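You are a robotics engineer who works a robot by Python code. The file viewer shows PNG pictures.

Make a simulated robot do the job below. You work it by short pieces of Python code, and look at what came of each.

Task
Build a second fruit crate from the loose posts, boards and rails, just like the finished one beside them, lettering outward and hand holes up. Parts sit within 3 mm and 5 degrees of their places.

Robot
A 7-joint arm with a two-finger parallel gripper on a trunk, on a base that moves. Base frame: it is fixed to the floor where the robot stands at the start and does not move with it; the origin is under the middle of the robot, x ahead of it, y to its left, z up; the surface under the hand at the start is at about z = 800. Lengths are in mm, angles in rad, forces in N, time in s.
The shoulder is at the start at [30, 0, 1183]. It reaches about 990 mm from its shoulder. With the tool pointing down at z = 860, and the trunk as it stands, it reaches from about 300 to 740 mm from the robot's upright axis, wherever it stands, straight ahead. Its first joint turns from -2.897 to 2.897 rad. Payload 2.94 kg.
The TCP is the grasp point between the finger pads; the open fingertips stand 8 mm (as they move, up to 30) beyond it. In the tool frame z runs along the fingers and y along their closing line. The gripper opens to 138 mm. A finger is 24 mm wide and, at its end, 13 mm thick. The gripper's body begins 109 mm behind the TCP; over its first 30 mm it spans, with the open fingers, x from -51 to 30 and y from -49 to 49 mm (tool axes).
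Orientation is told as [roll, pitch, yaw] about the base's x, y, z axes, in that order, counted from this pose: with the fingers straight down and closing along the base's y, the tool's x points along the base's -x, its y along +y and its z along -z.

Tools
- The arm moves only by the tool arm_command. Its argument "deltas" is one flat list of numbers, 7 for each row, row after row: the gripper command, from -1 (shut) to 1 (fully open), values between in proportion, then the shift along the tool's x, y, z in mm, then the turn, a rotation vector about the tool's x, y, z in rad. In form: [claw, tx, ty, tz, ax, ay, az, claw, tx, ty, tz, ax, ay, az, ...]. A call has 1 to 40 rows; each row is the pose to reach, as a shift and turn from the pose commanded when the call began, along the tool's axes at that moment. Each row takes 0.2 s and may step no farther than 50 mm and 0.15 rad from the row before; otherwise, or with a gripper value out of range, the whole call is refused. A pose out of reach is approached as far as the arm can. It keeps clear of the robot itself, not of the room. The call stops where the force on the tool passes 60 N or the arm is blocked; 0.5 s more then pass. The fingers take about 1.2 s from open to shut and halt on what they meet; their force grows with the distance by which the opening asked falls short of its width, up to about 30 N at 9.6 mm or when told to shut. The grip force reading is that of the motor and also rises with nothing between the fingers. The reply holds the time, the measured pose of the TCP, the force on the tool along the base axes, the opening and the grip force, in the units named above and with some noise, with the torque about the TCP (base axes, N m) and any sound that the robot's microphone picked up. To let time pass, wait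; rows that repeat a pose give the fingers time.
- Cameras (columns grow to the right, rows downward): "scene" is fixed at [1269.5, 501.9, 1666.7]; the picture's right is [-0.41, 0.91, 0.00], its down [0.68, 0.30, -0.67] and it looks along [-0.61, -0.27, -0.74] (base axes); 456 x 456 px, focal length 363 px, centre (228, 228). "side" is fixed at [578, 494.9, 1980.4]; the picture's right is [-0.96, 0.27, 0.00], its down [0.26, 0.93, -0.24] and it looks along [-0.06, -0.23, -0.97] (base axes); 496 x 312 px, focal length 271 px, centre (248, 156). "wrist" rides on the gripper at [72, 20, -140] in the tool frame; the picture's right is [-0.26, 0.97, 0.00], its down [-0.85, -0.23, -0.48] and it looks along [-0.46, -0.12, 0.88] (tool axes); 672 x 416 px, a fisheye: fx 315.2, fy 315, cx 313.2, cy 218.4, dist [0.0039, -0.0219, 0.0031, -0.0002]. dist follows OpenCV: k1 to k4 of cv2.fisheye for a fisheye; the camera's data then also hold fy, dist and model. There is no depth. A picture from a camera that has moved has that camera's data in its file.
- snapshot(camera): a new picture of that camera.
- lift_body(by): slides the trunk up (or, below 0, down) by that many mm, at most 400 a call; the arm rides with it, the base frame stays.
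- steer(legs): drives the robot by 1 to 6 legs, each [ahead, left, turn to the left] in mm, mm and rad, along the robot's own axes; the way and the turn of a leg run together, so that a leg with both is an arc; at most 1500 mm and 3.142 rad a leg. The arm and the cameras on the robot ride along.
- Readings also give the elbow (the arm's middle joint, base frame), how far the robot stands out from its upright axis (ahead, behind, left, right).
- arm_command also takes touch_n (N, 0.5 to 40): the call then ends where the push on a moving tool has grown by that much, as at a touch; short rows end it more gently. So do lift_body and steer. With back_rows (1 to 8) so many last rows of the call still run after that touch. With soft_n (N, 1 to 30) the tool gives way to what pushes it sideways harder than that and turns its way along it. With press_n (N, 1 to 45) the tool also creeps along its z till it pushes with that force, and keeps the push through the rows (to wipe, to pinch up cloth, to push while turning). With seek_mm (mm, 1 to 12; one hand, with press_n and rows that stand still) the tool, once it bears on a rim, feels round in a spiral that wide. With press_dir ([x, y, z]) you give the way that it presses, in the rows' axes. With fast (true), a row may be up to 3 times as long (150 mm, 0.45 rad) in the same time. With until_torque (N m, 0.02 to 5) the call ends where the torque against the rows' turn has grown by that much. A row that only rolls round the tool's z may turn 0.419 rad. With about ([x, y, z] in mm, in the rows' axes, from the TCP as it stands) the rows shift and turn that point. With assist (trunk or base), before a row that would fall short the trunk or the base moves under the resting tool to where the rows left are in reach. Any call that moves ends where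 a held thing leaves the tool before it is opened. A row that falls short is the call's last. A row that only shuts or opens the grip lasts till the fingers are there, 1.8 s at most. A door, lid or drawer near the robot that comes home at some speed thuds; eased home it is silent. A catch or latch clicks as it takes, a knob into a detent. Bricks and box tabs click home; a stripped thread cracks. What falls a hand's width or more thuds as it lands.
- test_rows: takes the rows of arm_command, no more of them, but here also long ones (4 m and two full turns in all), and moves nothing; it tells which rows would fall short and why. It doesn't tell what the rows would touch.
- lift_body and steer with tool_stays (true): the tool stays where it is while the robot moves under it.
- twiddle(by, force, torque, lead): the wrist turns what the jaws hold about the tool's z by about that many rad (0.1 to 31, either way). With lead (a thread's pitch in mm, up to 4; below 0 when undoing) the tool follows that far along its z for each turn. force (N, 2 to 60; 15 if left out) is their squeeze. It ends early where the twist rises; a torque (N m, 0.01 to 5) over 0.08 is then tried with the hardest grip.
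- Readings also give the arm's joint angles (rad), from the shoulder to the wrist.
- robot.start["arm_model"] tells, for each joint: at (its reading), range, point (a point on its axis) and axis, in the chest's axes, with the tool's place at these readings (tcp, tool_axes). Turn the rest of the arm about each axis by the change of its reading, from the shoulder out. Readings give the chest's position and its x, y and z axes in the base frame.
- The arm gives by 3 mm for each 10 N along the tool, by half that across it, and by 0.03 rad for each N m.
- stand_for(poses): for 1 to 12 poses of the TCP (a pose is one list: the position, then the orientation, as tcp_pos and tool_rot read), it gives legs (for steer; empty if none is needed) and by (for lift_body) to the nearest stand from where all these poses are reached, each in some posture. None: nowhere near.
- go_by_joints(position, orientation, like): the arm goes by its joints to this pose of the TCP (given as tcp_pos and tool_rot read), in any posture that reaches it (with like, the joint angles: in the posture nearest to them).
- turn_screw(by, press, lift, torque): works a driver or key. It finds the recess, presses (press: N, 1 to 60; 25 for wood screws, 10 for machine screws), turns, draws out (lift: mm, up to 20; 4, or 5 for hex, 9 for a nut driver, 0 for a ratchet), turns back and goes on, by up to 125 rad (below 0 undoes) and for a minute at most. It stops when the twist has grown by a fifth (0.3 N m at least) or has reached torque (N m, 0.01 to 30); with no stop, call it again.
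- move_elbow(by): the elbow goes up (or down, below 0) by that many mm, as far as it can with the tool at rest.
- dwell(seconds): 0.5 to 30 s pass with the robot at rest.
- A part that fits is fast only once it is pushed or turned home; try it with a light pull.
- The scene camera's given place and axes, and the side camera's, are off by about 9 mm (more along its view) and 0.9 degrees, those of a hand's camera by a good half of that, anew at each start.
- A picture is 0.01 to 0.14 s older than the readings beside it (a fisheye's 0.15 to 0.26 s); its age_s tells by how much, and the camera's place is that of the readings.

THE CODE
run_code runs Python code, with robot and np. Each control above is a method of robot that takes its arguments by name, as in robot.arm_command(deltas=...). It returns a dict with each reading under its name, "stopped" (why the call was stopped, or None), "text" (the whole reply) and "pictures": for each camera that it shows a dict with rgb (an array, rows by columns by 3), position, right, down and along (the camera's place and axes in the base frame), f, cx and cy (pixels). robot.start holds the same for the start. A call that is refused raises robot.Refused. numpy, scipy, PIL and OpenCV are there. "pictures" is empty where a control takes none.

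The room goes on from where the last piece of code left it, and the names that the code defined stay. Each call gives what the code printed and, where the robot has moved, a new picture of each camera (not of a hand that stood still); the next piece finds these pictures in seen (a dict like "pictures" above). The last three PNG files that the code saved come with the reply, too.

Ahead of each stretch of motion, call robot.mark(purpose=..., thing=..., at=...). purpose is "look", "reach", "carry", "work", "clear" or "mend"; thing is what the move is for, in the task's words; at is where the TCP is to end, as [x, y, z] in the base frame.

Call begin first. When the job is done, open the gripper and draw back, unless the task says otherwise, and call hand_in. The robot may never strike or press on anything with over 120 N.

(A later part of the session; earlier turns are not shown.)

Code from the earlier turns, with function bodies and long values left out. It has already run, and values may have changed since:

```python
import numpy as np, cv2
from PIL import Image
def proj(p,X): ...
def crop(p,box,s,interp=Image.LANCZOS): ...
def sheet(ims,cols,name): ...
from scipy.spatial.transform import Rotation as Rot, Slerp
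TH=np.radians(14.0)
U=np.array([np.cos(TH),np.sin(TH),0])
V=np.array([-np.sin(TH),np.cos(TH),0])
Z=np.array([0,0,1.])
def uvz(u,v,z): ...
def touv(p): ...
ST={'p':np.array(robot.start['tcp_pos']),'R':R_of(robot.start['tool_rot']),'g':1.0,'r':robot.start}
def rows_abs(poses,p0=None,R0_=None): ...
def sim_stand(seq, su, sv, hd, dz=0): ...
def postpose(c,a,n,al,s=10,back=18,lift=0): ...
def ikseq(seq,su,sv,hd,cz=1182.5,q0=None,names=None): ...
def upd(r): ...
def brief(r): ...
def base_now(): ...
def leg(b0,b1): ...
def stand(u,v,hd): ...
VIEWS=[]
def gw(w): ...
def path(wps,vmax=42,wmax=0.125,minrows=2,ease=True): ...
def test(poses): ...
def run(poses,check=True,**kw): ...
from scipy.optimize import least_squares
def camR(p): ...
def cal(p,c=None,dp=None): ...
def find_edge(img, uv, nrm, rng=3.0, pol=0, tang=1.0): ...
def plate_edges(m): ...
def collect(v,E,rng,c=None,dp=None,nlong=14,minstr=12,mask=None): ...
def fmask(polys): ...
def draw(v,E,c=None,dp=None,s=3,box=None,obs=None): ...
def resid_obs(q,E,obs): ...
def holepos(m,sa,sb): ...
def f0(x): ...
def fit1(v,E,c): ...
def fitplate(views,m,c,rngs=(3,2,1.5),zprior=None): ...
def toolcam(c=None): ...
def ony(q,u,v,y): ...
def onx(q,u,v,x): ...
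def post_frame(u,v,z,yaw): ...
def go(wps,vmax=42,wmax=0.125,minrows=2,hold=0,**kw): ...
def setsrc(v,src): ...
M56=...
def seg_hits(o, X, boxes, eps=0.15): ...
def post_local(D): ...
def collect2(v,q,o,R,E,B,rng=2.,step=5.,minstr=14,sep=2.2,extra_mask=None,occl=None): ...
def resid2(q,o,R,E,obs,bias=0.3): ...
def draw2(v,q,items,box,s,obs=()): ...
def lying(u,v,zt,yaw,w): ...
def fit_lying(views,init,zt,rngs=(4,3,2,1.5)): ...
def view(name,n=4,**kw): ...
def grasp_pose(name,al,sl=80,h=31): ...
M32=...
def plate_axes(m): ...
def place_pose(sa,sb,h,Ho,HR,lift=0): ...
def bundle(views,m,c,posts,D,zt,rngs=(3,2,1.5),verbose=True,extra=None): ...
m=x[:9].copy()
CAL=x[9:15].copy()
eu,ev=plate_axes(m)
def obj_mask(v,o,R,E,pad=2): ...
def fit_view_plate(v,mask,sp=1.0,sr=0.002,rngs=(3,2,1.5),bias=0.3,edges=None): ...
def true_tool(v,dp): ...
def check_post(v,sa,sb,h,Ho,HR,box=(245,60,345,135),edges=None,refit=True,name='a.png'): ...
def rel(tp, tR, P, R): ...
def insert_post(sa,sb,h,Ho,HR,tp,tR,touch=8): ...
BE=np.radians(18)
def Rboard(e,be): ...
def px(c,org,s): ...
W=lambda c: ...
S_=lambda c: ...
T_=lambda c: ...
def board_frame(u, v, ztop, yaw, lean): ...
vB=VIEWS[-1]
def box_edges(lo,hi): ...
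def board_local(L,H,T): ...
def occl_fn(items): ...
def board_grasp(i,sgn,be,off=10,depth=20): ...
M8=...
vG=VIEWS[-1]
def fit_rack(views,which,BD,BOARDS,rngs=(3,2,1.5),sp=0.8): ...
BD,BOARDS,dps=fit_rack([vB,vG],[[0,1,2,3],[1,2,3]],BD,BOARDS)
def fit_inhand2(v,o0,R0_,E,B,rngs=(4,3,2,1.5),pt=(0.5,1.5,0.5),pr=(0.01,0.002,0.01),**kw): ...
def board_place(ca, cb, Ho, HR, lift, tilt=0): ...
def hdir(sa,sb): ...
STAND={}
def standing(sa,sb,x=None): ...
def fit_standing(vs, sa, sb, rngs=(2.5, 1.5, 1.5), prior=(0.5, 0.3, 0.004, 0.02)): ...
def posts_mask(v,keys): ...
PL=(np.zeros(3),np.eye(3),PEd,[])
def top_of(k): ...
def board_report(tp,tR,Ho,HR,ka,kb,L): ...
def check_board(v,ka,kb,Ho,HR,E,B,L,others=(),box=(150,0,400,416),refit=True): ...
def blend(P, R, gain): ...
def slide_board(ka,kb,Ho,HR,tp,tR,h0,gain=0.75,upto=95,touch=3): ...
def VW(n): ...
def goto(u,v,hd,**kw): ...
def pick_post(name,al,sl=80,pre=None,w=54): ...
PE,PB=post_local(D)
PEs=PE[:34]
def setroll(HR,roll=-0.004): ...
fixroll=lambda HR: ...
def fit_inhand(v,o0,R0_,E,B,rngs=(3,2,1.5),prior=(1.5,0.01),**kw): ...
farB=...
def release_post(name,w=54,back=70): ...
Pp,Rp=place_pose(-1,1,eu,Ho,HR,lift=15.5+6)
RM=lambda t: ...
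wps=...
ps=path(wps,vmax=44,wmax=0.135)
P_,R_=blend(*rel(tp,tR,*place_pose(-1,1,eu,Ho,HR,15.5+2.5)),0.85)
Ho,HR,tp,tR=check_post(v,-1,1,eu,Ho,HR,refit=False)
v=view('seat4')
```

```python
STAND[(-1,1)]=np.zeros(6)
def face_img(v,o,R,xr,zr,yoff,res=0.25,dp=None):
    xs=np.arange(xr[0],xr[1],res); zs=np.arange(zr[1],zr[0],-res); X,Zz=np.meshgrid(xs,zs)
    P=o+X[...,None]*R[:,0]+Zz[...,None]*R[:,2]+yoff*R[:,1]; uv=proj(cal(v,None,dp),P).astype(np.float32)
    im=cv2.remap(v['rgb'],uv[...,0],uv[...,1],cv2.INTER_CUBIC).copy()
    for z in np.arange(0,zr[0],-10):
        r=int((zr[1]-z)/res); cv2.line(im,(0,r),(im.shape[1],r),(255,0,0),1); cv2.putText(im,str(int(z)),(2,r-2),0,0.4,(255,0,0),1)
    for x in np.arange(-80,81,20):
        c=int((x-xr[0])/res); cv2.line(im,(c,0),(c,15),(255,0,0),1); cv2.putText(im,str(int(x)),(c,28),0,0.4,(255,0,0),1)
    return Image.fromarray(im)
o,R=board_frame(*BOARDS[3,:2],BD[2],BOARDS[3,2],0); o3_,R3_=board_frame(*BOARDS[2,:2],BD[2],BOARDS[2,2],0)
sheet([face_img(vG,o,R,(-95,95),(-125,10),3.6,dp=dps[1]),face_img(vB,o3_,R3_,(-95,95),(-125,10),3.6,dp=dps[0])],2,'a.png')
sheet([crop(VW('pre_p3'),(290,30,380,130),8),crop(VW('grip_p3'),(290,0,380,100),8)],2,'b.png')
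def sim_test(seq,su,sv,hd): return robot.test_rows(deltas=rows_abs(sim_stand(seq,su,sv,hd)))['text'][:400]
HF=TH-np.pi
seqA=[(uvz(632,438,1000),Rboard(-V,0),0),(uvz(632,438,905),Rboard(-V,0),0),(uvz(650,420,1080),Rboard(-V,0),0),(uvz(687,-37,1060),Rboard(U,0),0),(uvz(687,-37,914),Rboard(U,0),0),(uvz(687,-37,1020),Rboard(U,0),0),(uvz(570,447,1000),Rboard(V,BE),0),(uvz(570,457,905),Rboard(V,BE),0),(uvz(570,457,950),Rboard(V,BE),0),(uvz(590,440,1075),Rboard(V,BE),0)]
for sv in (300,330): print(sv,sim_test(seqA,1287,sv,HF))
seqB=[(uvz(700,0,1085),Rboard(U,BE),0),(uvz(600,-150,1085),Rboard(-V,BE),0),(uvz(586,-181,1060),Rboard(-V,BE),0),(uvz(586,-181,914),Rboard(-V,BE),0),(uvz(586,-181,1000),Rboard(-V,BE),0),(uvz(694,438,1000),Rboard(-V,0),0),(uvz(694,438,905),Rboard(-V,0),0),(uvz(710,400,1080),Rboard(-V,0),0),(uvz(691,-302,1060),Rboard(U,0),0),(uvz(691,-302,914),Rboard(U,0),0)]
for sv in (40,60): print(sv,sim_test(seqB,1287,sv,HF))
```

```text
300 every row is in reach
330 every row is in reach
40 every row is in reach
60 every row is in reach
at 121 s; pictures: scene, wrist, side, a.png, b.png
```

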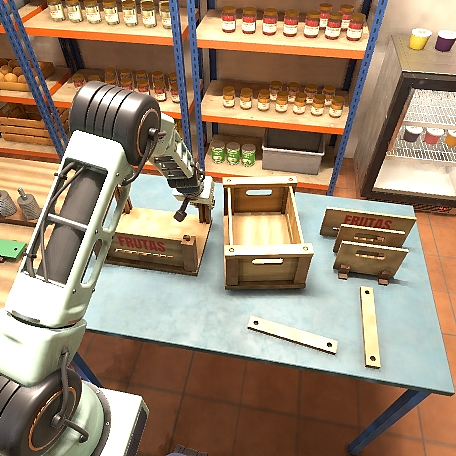

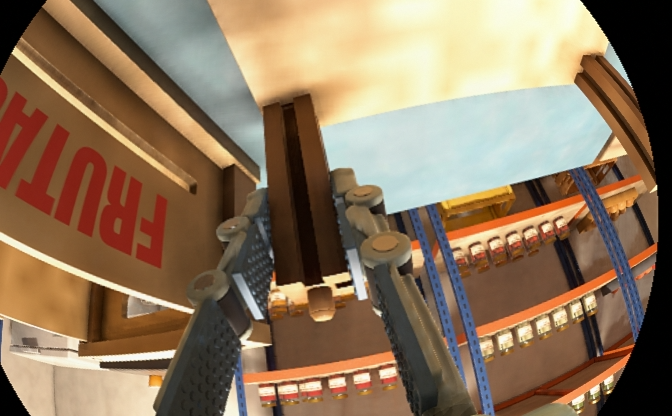

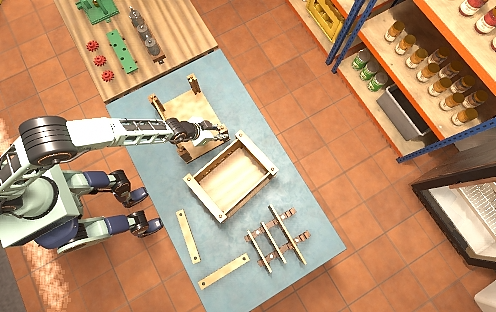

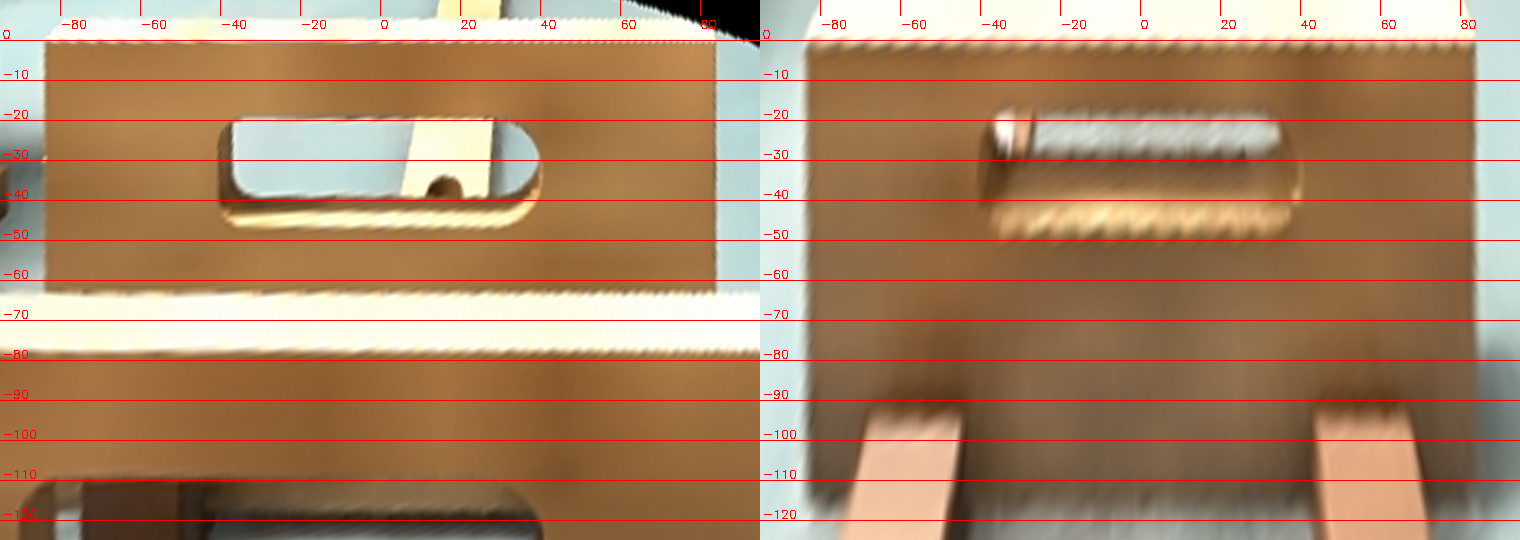

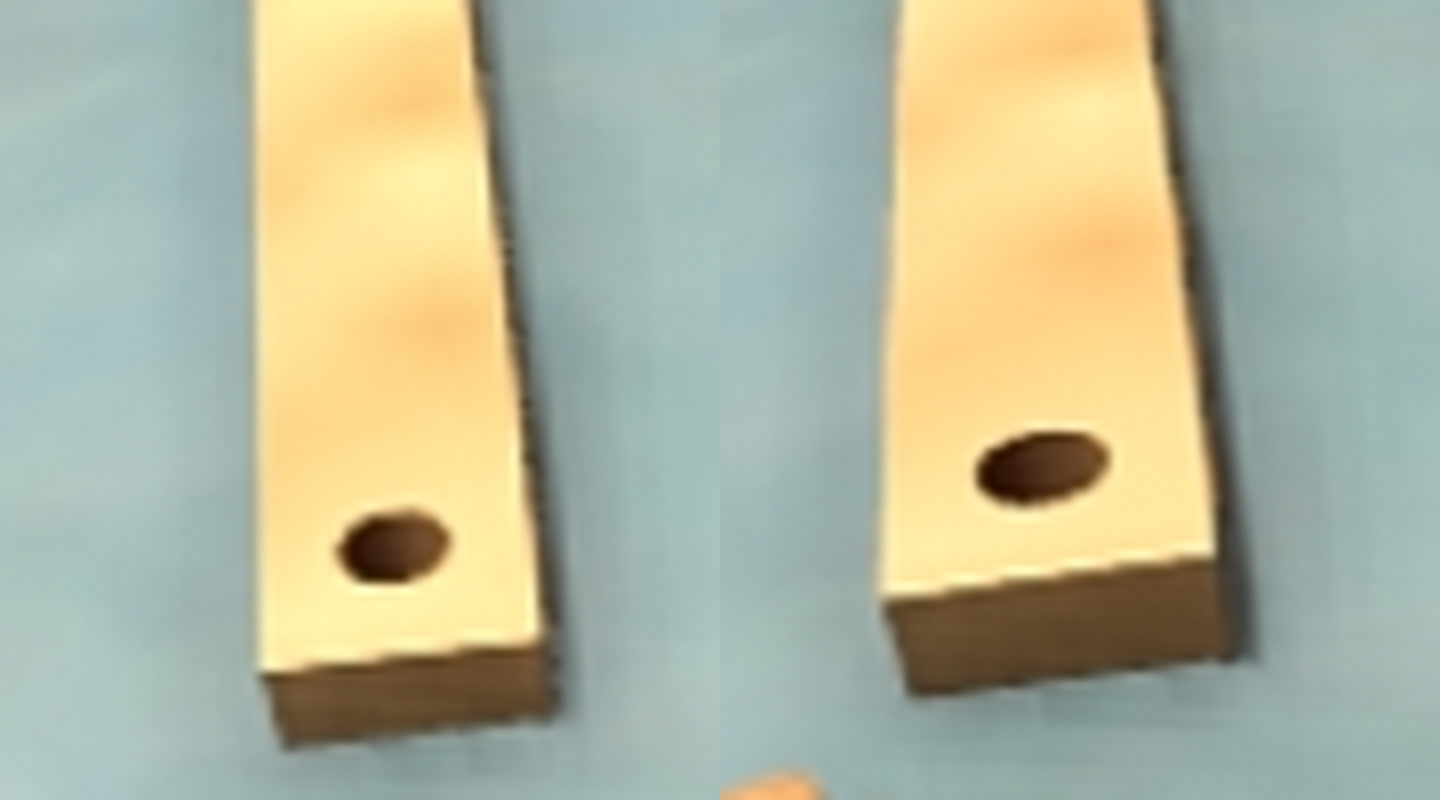

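```python
release_post('near left post',w=48,back=65)
v=view('rel4',mask=M56)
robot.mark(purpose='reach',thing='short board with hand hole',at=[float(t) for t in uvz(632,438,925)])
go([(uvz(644,35,1035),Rboard(-V,0),gw(34))],wmax=0.14,hold=1)
v=view('over',mask=M32)
goto(1287,310,HF)
v=view('preB3',mask=M32)
```

```text
t 122.7 stop None uv [633.  -36.9 963.2] rot [0.003, -0.564, -2.885] F [-0.3, -0.1, -0.1] T [-0.04, 0.02, -0.04] w 48.2 ff 0.1 q [0.265, 0.688, 0.183, 1.831, -0.339, 0.077, 0.161] chest [1293.3  -94.4 1196.8]
   err [ 0.11 -0.42 -2.43] [-0.0025 -0.0006 -0.0004] rows 3
t 126.2 stop None uv [ 645.1   34.7 1033.5] rot [0.0, -0.004, 1.813] F [-0.1, 0.6, 0.4] T [0.01, 0.01, 0.02] w 34.4 ff 0.1 q [0.086, 0.867, -0.227, 1.1, 0.182, 1.194, 1.271] chest [1293.4  -94.3 1196.9]
   err [ 1.15 -0.35 -1.5 ] [ 0.0039  0.001  -0.0021] rows 15
[   6.346 -404.305   -0.   ]
t 130.1 stop None uv [ 638.9  442.9 1034.4] rot [0.0, -0.002, 1.813] F [-0.9, 0.4, -0.8] T [0.0, 0.0, 0.0] w 34.4 ff 0.1 q [0.087, 0.867, -0.227, 1.1, 0.182, 1.192, 1.269] chest [1286.6  313.3 1197. ]
at 130 s; pictures: scene, wrist, side
```

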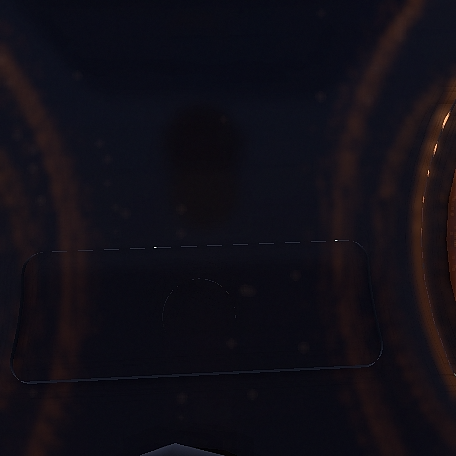

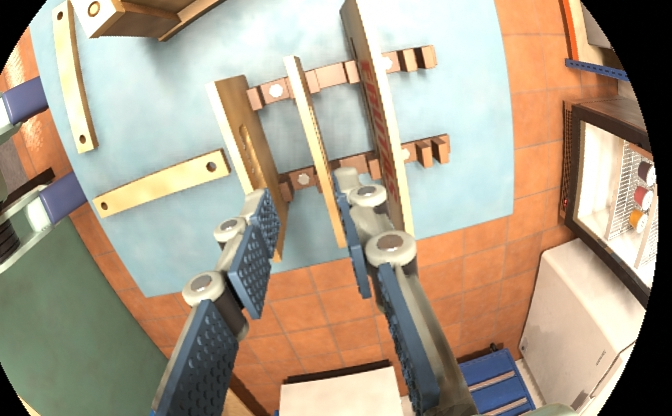

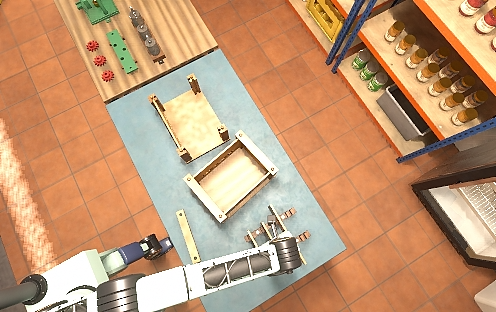

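```python
def rack_items(idx): return [(*board_frame(BOARDS[i,0],BOARDS[i,1],BD[2],BOARDS[i,2],BOARDS[i,3]),*board_local(BD[0]-(80 if i>1 else 0),BD[1],BD[3])) for i in idx]
def fit_view_items(v,its,blockers=(),rngs=(3,2,1.5),sp=1.0,sr=0.002,plate_mask=None,extra_mask=None,verbose=True):
    dp=np.zeros(6); allb=[(o,R,B) for o,R,E,B in list(its)+list(blockers)]; E0=plate_edges(m)
    for rng in rngs:
        q=cal(v,None,dp)
        OB=[collect2(v,q,*it,rng,step=5,sep=2.5,extra_mask=extra_mask,occl=occl_fn([b for j,b in enumerate(allb) if j!=i])) for i,it in enumerate(its)]
        op=collect(v,E0,rng,CAL,dp,mask=plate_mask,nlong=40,minstr=8) if plate_mask is not None else []
        def f(d):
            q=cal(v,None,d)
            return np.r_[np.concatenate([resid2(q,*it[:3],ob,0.25)/0.5 for it,ob in zip(its,OB)]),(resid_obs(q,E0,op)+0.3)/0.35,d[:3]/sp,d[3:]/sr]
        s=least_squares(f,dp,loss='soft_l1',x_scale='jac'); dp=s.x
    sd=np.sqrt(np.diag(np.linalg.inv(s.jac.T@s.jac)))
    if verbose: print('view dp',touv(dp[:3]).round(2),dp[3:].round(4),'sd',sd.round(4),'n',[len(o) for o in OB],len(op),'rms',np.sqrt(np.mean(s.fun[:-6]**2)).round(2))
    return dp,sum(OB,[])+op
v=VIEWS[-1]
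dp,ob=fit_view_items(v,rack_items([1,2,3]),sp=2)
draw2(v,cal(v,None,dp),rack_items([1,2,3]),(180,0,460,300),4,ob).save('a.png')
assert np.linalg.norm(dp[:3])<6
def pick_board(i,sgn,be,depth,others,off=10,pre=None):
    Pg,Rg,oB,RB=board_grasp(i,sgn,be,off,depth)
    ps=path((pre or [])+[(Pg+Z*(45+depth),Rg,gw(34)),(Pg,Rg,gw(32))],vmax=32,wmax=0.14)
    run(ps+[(Pg,Rg,gw(32)),(Pg,Rg,-1),(Pg,Rg,-1)])
    v=view('gripB%d'%(i+1),mask=M8)
    E,B=board_local(BD[0]-(80 if i>1 else 0),BD[1],BD[3]); dp=np.zeros(6); ob0=[]
    if others: dp,ob0=fit_view_items(v,rack_items(others),rack_items([i]))
    tp,tR=true_tool(v,dp); o0=tR.T@(oB-tp); print('expected',o0.round(2)); o0[1]=1.1
    Ho,HR,ob=fit_inhand2(v,o0,tR.T@RB,E,B,rngs=(4,3,2,1.5),pt=(0.6,1.5,0.6)); print(Ho.round(2),HR.round(4))
    tp,tR=true_tool(v,dp)
    draw2(v,cal(v,None,dp),[(tp+tR@Ho,tR@HR,E,B)]+rack_items(others),(130,0,500,416),3,list(ob)+ob0).save('b.png')
    return Ho,HR,E,B
Ho,HR,SE,SB=pick_board(2,-1,0.,0,[1,3])
```

```text
view dp [ 1.22 -2.07 -0.08] [-0.0004 -0.0017  0.0016] sd [0.2752 0.4718 0.1741 0.0016 0.001  0.0006] n [105, 78, 76] 0 rms 0.76
t 132.6 stop None uv [631.7 437.4 925. ] rot [0.0, -0.001, 1.819] F [0.4, 0.3, -0.6] T [-0.01, -0.01, 0.04] w 7.3 ff 29.3 q [0.086, 1.026, -0.206, 1.124, 0.208, 1.012, 1.26] chest [1286.7  313.7 1195.8]
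  > mean force: [0.0, 0.22, 0.14]
   err [-0.26  0.07 -0.31] [ 0.001   0.0002 -0.0013] rows 9
view dp [ 2.68 -1.26  0.47] [-0.0009  0.0025  0.0015] sd [0.157  0.1816 0.0813 0.001  0.001  0.0004] n [179, 88] 0 rms 0.67
expected [-11.2    1.97   0.1 ]
inhand d [-0.3028  0.4131 -0.1499 -0.0083 -0.0008 -0.0025] sd [0.149  0.0695 0.298  0.0008 0.002  0.0008] n 84 rms 0.29
[-11.5    0.69   0.25] [[ 1.      0.0027 -0.0016]
 [ 0.0027 -1.     -0.0057]
 [-0.0016  0.0057 -1.    ]]
at 133 s; pictures: scene, wrist, side, a.png, b.png
```

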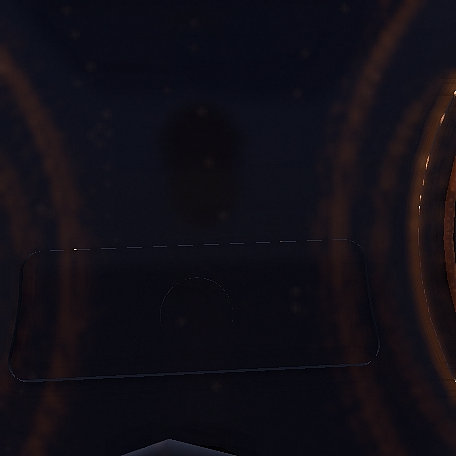

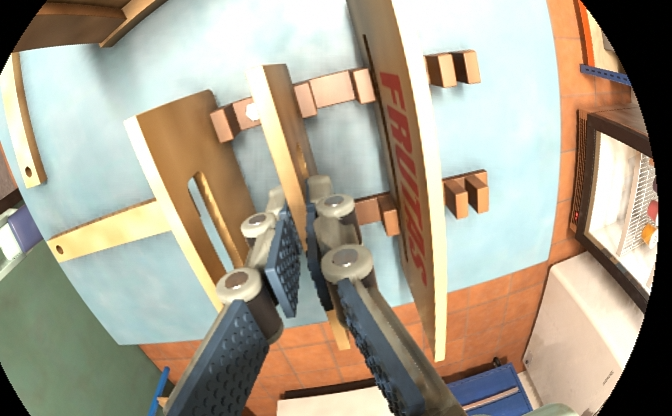

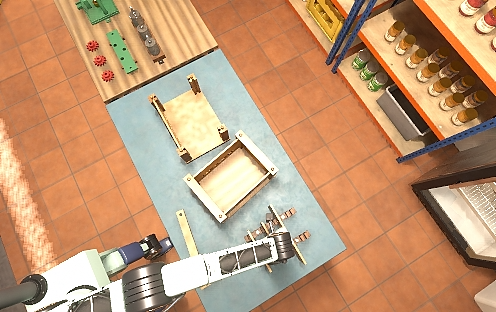

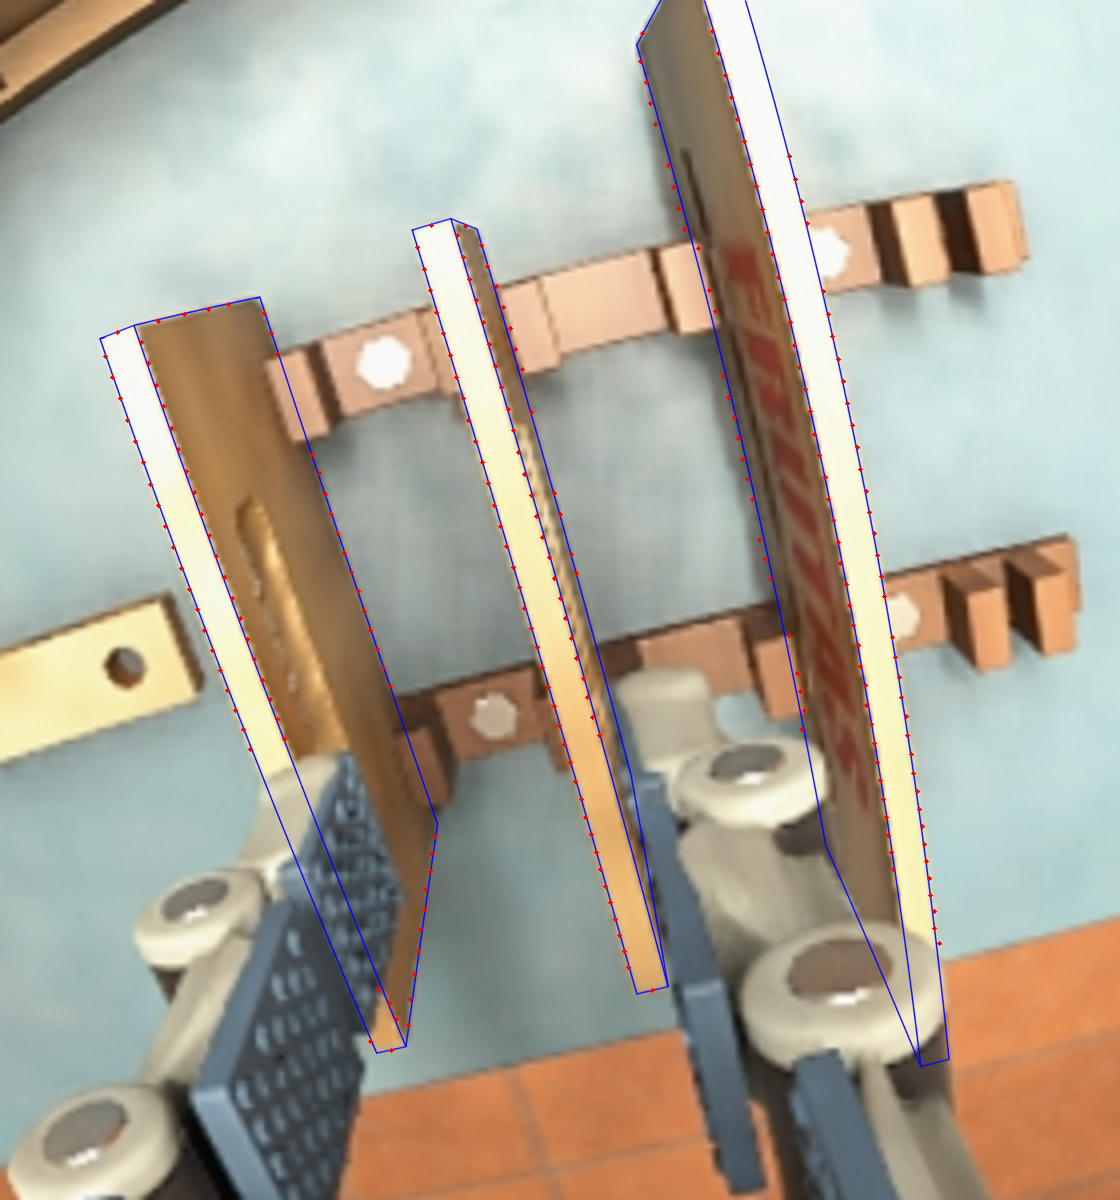

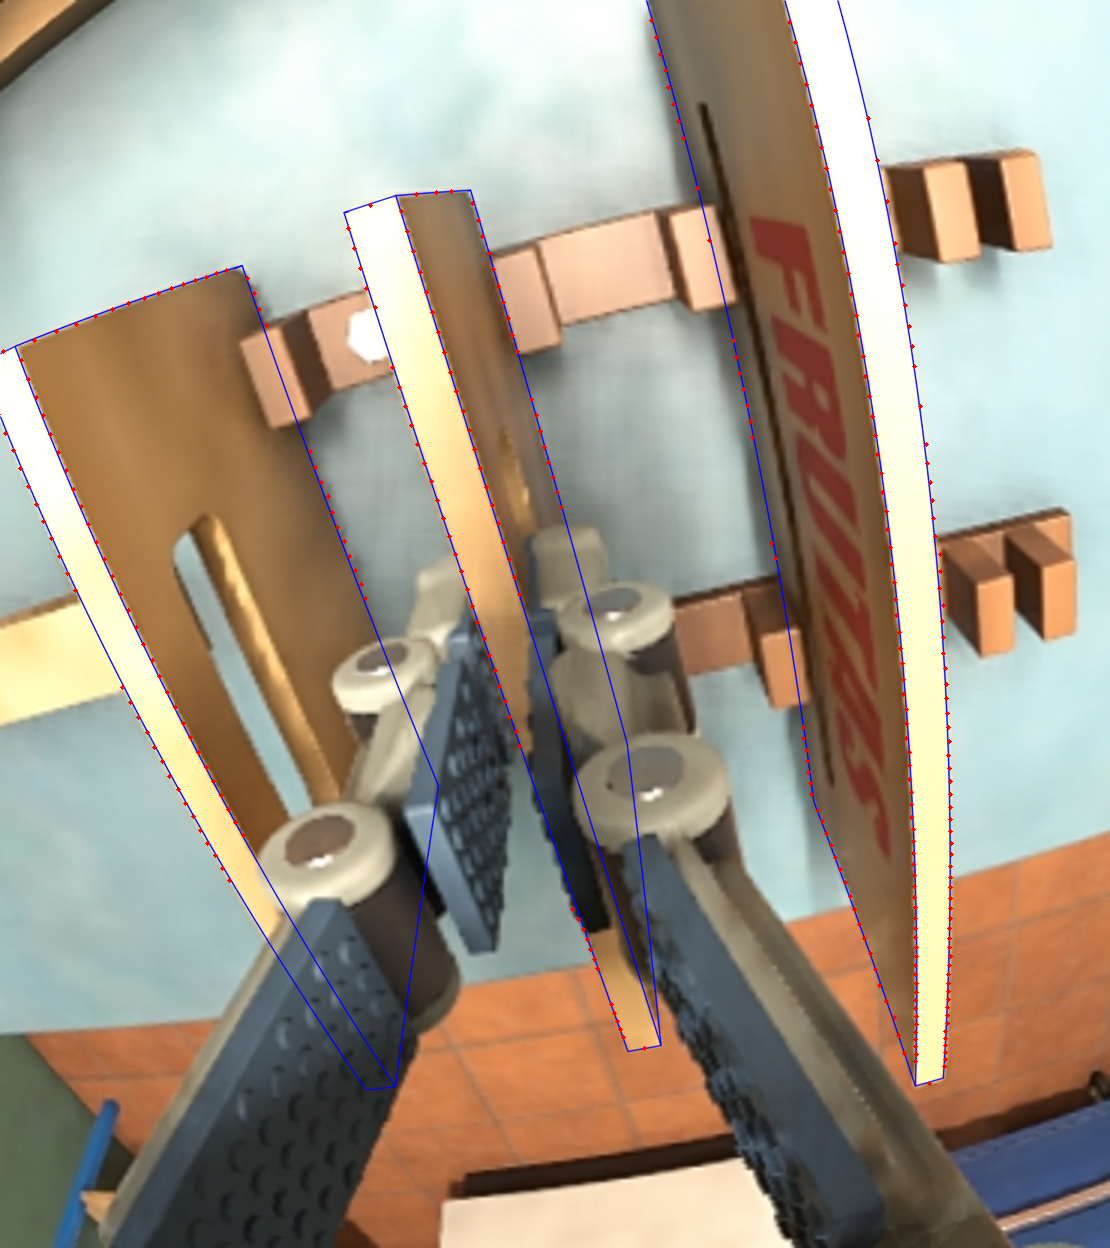

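```python
KA,KB=(1,1),(-1,1); LS=BD[0]-80
Pp,Rp=board_place(top_of(KA),top_of(KB),Ho,HR,120+22); print(touv(Pp))
p0=ST['p'].copy(); R_=ST['R'].copy(); Rm=Slerp([0,1],Rot.from_matrix([R_,Rp])); RM=lambda t:Rm(t).as_matrix()
wps=[(p0+Z*45,R_,-1),(p0+Z*160-V*8,R_,-1),(uvz(660,250,1104),RM(0.5),-1),(Pp+Z*22+V*35,RM(0.97),-1),(Pp,Rp,-1)]
ps=path(wps,vmax=44,wmax=0.135)
for P,R,g in ps[::2]: print(touv(P).round(),touv(P+R@(Ho+HR@np.array([-84,0,-117]))).round(),touv(P+R@(Ho+HR@np.array([84,0,-117]))).round())
robot.mark(purpose='carry',thing='short board into the left posts, hand hole up',at=[float(t) for t in Pp-Z*142])
run(ps+[ps[-1]]*2)
v=view('hovB3',mask=M8)
crop(v,(100,0,600,416),3).save('a.png')
```

```text
[ 688.76294419  -35.76147091 1076.35490759]
[632. 437. 941.] [630. 533. 823.] [630. 365. 823.]
[ 632.  436. 1019.] [630. 532. 902.] [630. 364. 902.]
[ 632.  429. 1086.] [629. 524. 968.] [631. 356. 968.]
[ 636.  397. 1095.] [611. 489. 978.] [653. 326. 978.]
[ 647.  336. 1101.] [600. 419. 984.] [680. 271. 984.]
[ 658.  266. 1104.] [593. 336. 987.] [705. 212. 987.]
[ 668.  196. 1104.] [588. 250. 987.] [727. 155. 987.]
[ 679.  115. 1103.] [589. 149. 986.] [746.  88. 985.]
[ 687.   34. 1100.] [592.  47. 983.] [759.  23. 983.]
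[ 689.  -26. 1084.] [593. -27. 967.] [761. -27. 967.]
t 137.2 stop None uv [ 689.2  -36.6 1075.2] rot [-0.007, -0.005, -2.881] F [-0.4, -0.1, -0.8] T [0.01, -0.04, -0.01] w 7.3 ff 30.3 q [-0.513, 0.96, 0.11, 0.789, -0.099, 1.395, 0.576] chest [1286.7  313.7 1195.8]
  > mean force: [0.09, -0.07, -1.03]
   err [ 0.45 -0.86 -1.15] [ 0.0004  0.0036 -0.0017] rows 22
at 137 s; pictures: scene, wrist, side, a.png
```

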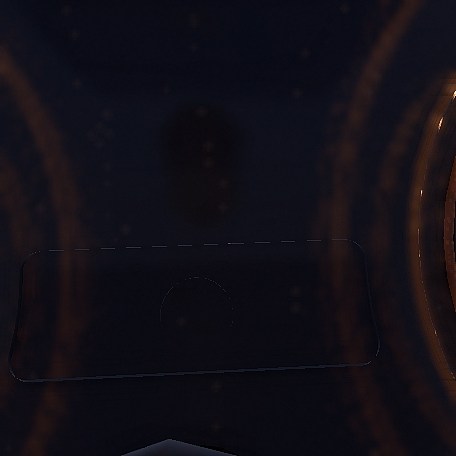

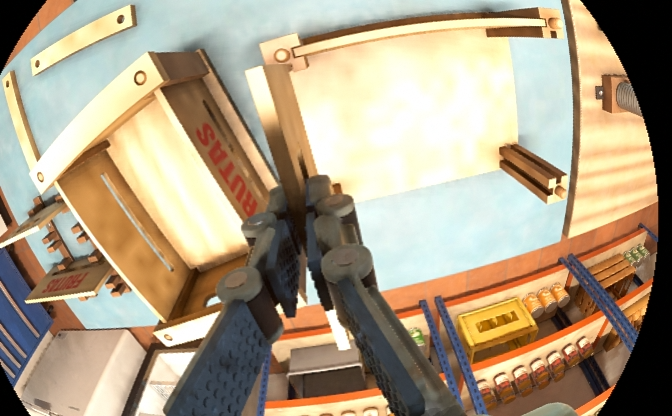

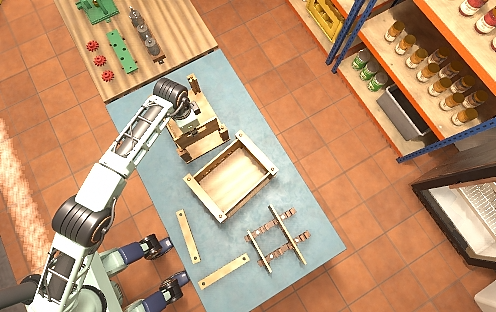

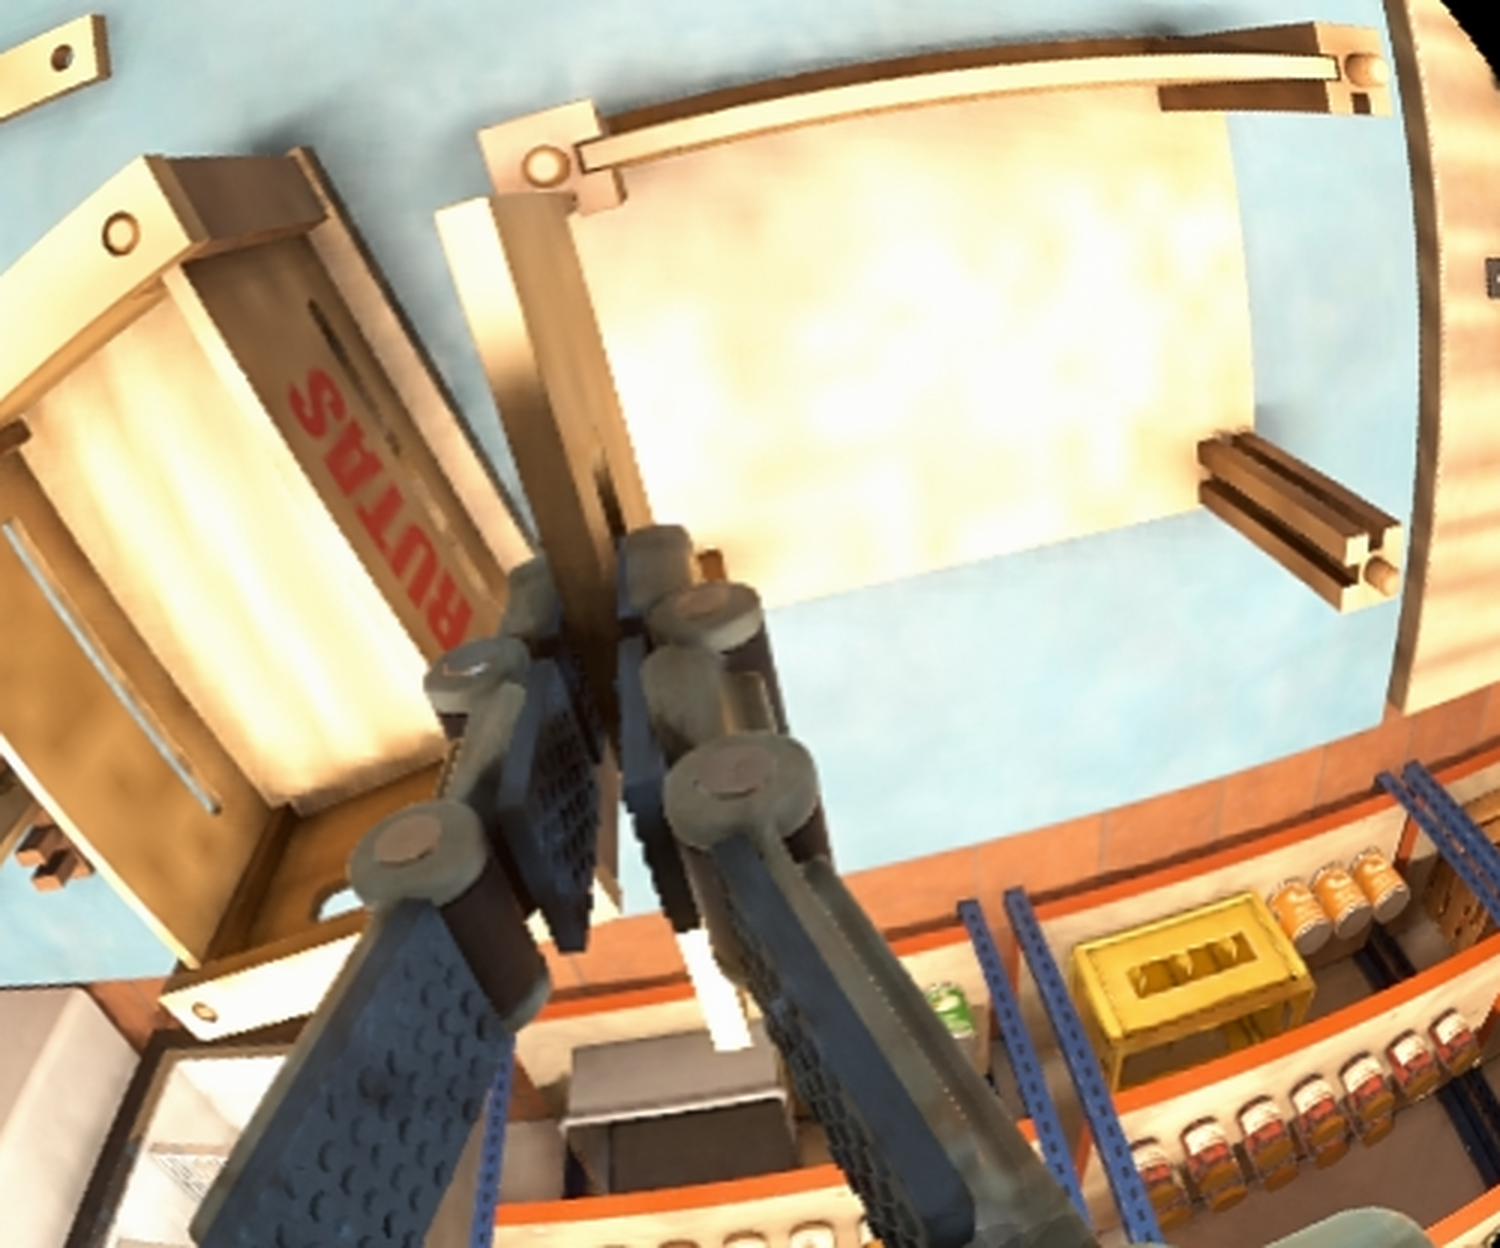

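```python
PLACED={'far':farB}
def crate_items(keys=None): return [(*standing(*k),PEs,PB) for k in (keys if keys is not None else STAND)]
def items_mask(v,its,pad=3):
    mk=np.zeros((416,672),bool); q=cal(v)
    for o,R,E,B in its:
        X=o+E.reshape(-1,3)@R.T
        if (((X-q['position'])@q['along'])>-20).all(): mk|=obj_mask(v,o,R,E,pad)
    return mk
def view_in_crate(v,keys,blockers,sp=1.0,sr=0.002,rngs=(3,2,1.5),allkeys=None):
    bl=list(blockers)+crate_items([k for k in (allkeys or STAND) if k not in keys])
    pm=items_mask(v,crate_items(keys)+bl)|v['mask']
    return fit_view_items(v,crate_items(keys),bl,rngs=rngs,sp=sp,sr=sr,plate_mask=pm)
vr3,vr4,vo=VW('rel3'),VW('rel4'),VW('over')
d3,o3=view_in_crate(vr3,[(1,-1)],[farB],sp=2,sr=0.004,rngs=(4,3,2,1.5),allkeys=[(1,1),(1,-1),(-1,-1)])
d4,o4=view_in_crate(vr4,[(-1,-1)],[],sp=2,sr=0.004,rngs=(4,3,2,1.5),allkeys=[(-1,1),(-1,-1)])
do,oo=view_in_crate(vo,[(1,1),(1,-1)],[farB],sp=2,sr=0.004,rngs=(4,3,2,1.5))
xNR,O1=fit_standing([(vr3,d3,None),(vo,do,None)],-1,-1)
xNL,O2=fit_standing([(vr4,d4,None),(vo,do,None)],-1,1)
STAND[(-1,-1)]=xNR*[1,1,0,1,1,1]; STAND[(-1,1)]=xNL*[1,1,0,1,1,1]
sheet([draw2(vv,cal(vv,None,d),crate_items()+[farB,PL],(150,0,600,280),2,o) for vv,d,o in ((vr3,d3,o3+O1[0]),(vr4,d4,o4+O2[0]),(vo,do,oo+O1[1]+O2[1]))],2,'c.png')
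def check_board(v,ka,kb,Ho,HR,E,B,L,refit=True):
    ob=[]
    if refit: Ho,HR,ob=fit_inhand2(v,Ho,HR,E,B,rngs=(3,2,1.5),pt=(0.3,0.5,0.3),pr=(0.01,0.001,0.01))
    held=(v['tp']+v['tR']@Ho,v['tR']@HR,E,B)
    dp,obp=view_in_crate(v,list(STAND),list(PLACED.values())+[held]); tp,tR=true_tool(v,dp)
    h=board_report(tp,tR,Ho,HR,ka,kb,L)
    its=[(tp+tR@Ho,tR@HR,E,B),PL]+crate_items()+list(PLACED.values())
    draw2(v,cal(v,None,dp),its,(0,0,672,416),2,list(ob)+obp).save('a.png')
    c=proj(cal(v,None,dp),top_of(ka)).round().astype(int); bx=(c[0]-35,max(0,c[1]-35),c[0]+35,max(0,c[1]-35)+70)
    sheet([draw2(v,cal(v,None,dp),its,bx,10),crop(v,bx,10)],2,'b.png')
    return Ho,HR,tp,tR,h
Ho,HR,tp,tR,h0=check_board(VW('hovB3'),KA,KB,Ho,HR,SE,SB,LS)
```

```text
view dp [-0.03  1.52 -2.21] [ 0.0012  0.0019 -0.0005] sd [0.6851 0.465  0.6187 0.002  0.0025 0.0016] n [90] 41 rms 0.43
view dp [ 0.77  0.74 -2.71] [0.0011 0.0032 0.0009] sd [0.4254 0.6425 0.6405 0.0022 0.0014 0.0015] n [152] 60 rms 0.33
view dp [ 0.01 -0.91 -0.26] [0.0006 0.0004 0.001 ] sd [0.9385 0.6433 0.4566 0.0017 0.0027 0.0015] n [31, 0] 29 rms 0.57
post (-1, -1) [ 0.5367 -0.2356 -0.3216 -0.0004  0.0005  0.0097] sd [0.164 0.292 0.244 0.003 0.001 0.008] n 89 top off [ 0.6  -0.18 -0.32]
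post (-1, 1) [-0.3954 -0.2219  0.0781 -0.001   0.001   0.0005] sd [0.19  0.117 0.091 0.001 0.002 0.005] n 129 top off [-0.27 -0.1   0.08]
inhand d [-0.0238  0.0275  0.2437  0.0029 -0.0004 -0.0008] sd [0.0898 0.0654 0.2661 0.0007 0.0011 0.0006] n 81 rms 0.35
view dp [ 2.27  0.28 -0.82] [0.0014 0.0024 0.0025] sd [0.4061 0.4756 0.4515 0.0013 0.001  0.0006] n [18, 39, 71, 0] 57 rms 1.0
 corner 1 along 1.94 across 0.19 above 20.10
 corner -1 along 1.94 across 0.28 above 20.93
 lean -0.0061
at 137 s; pictures: c.png, a.png, b.png
```

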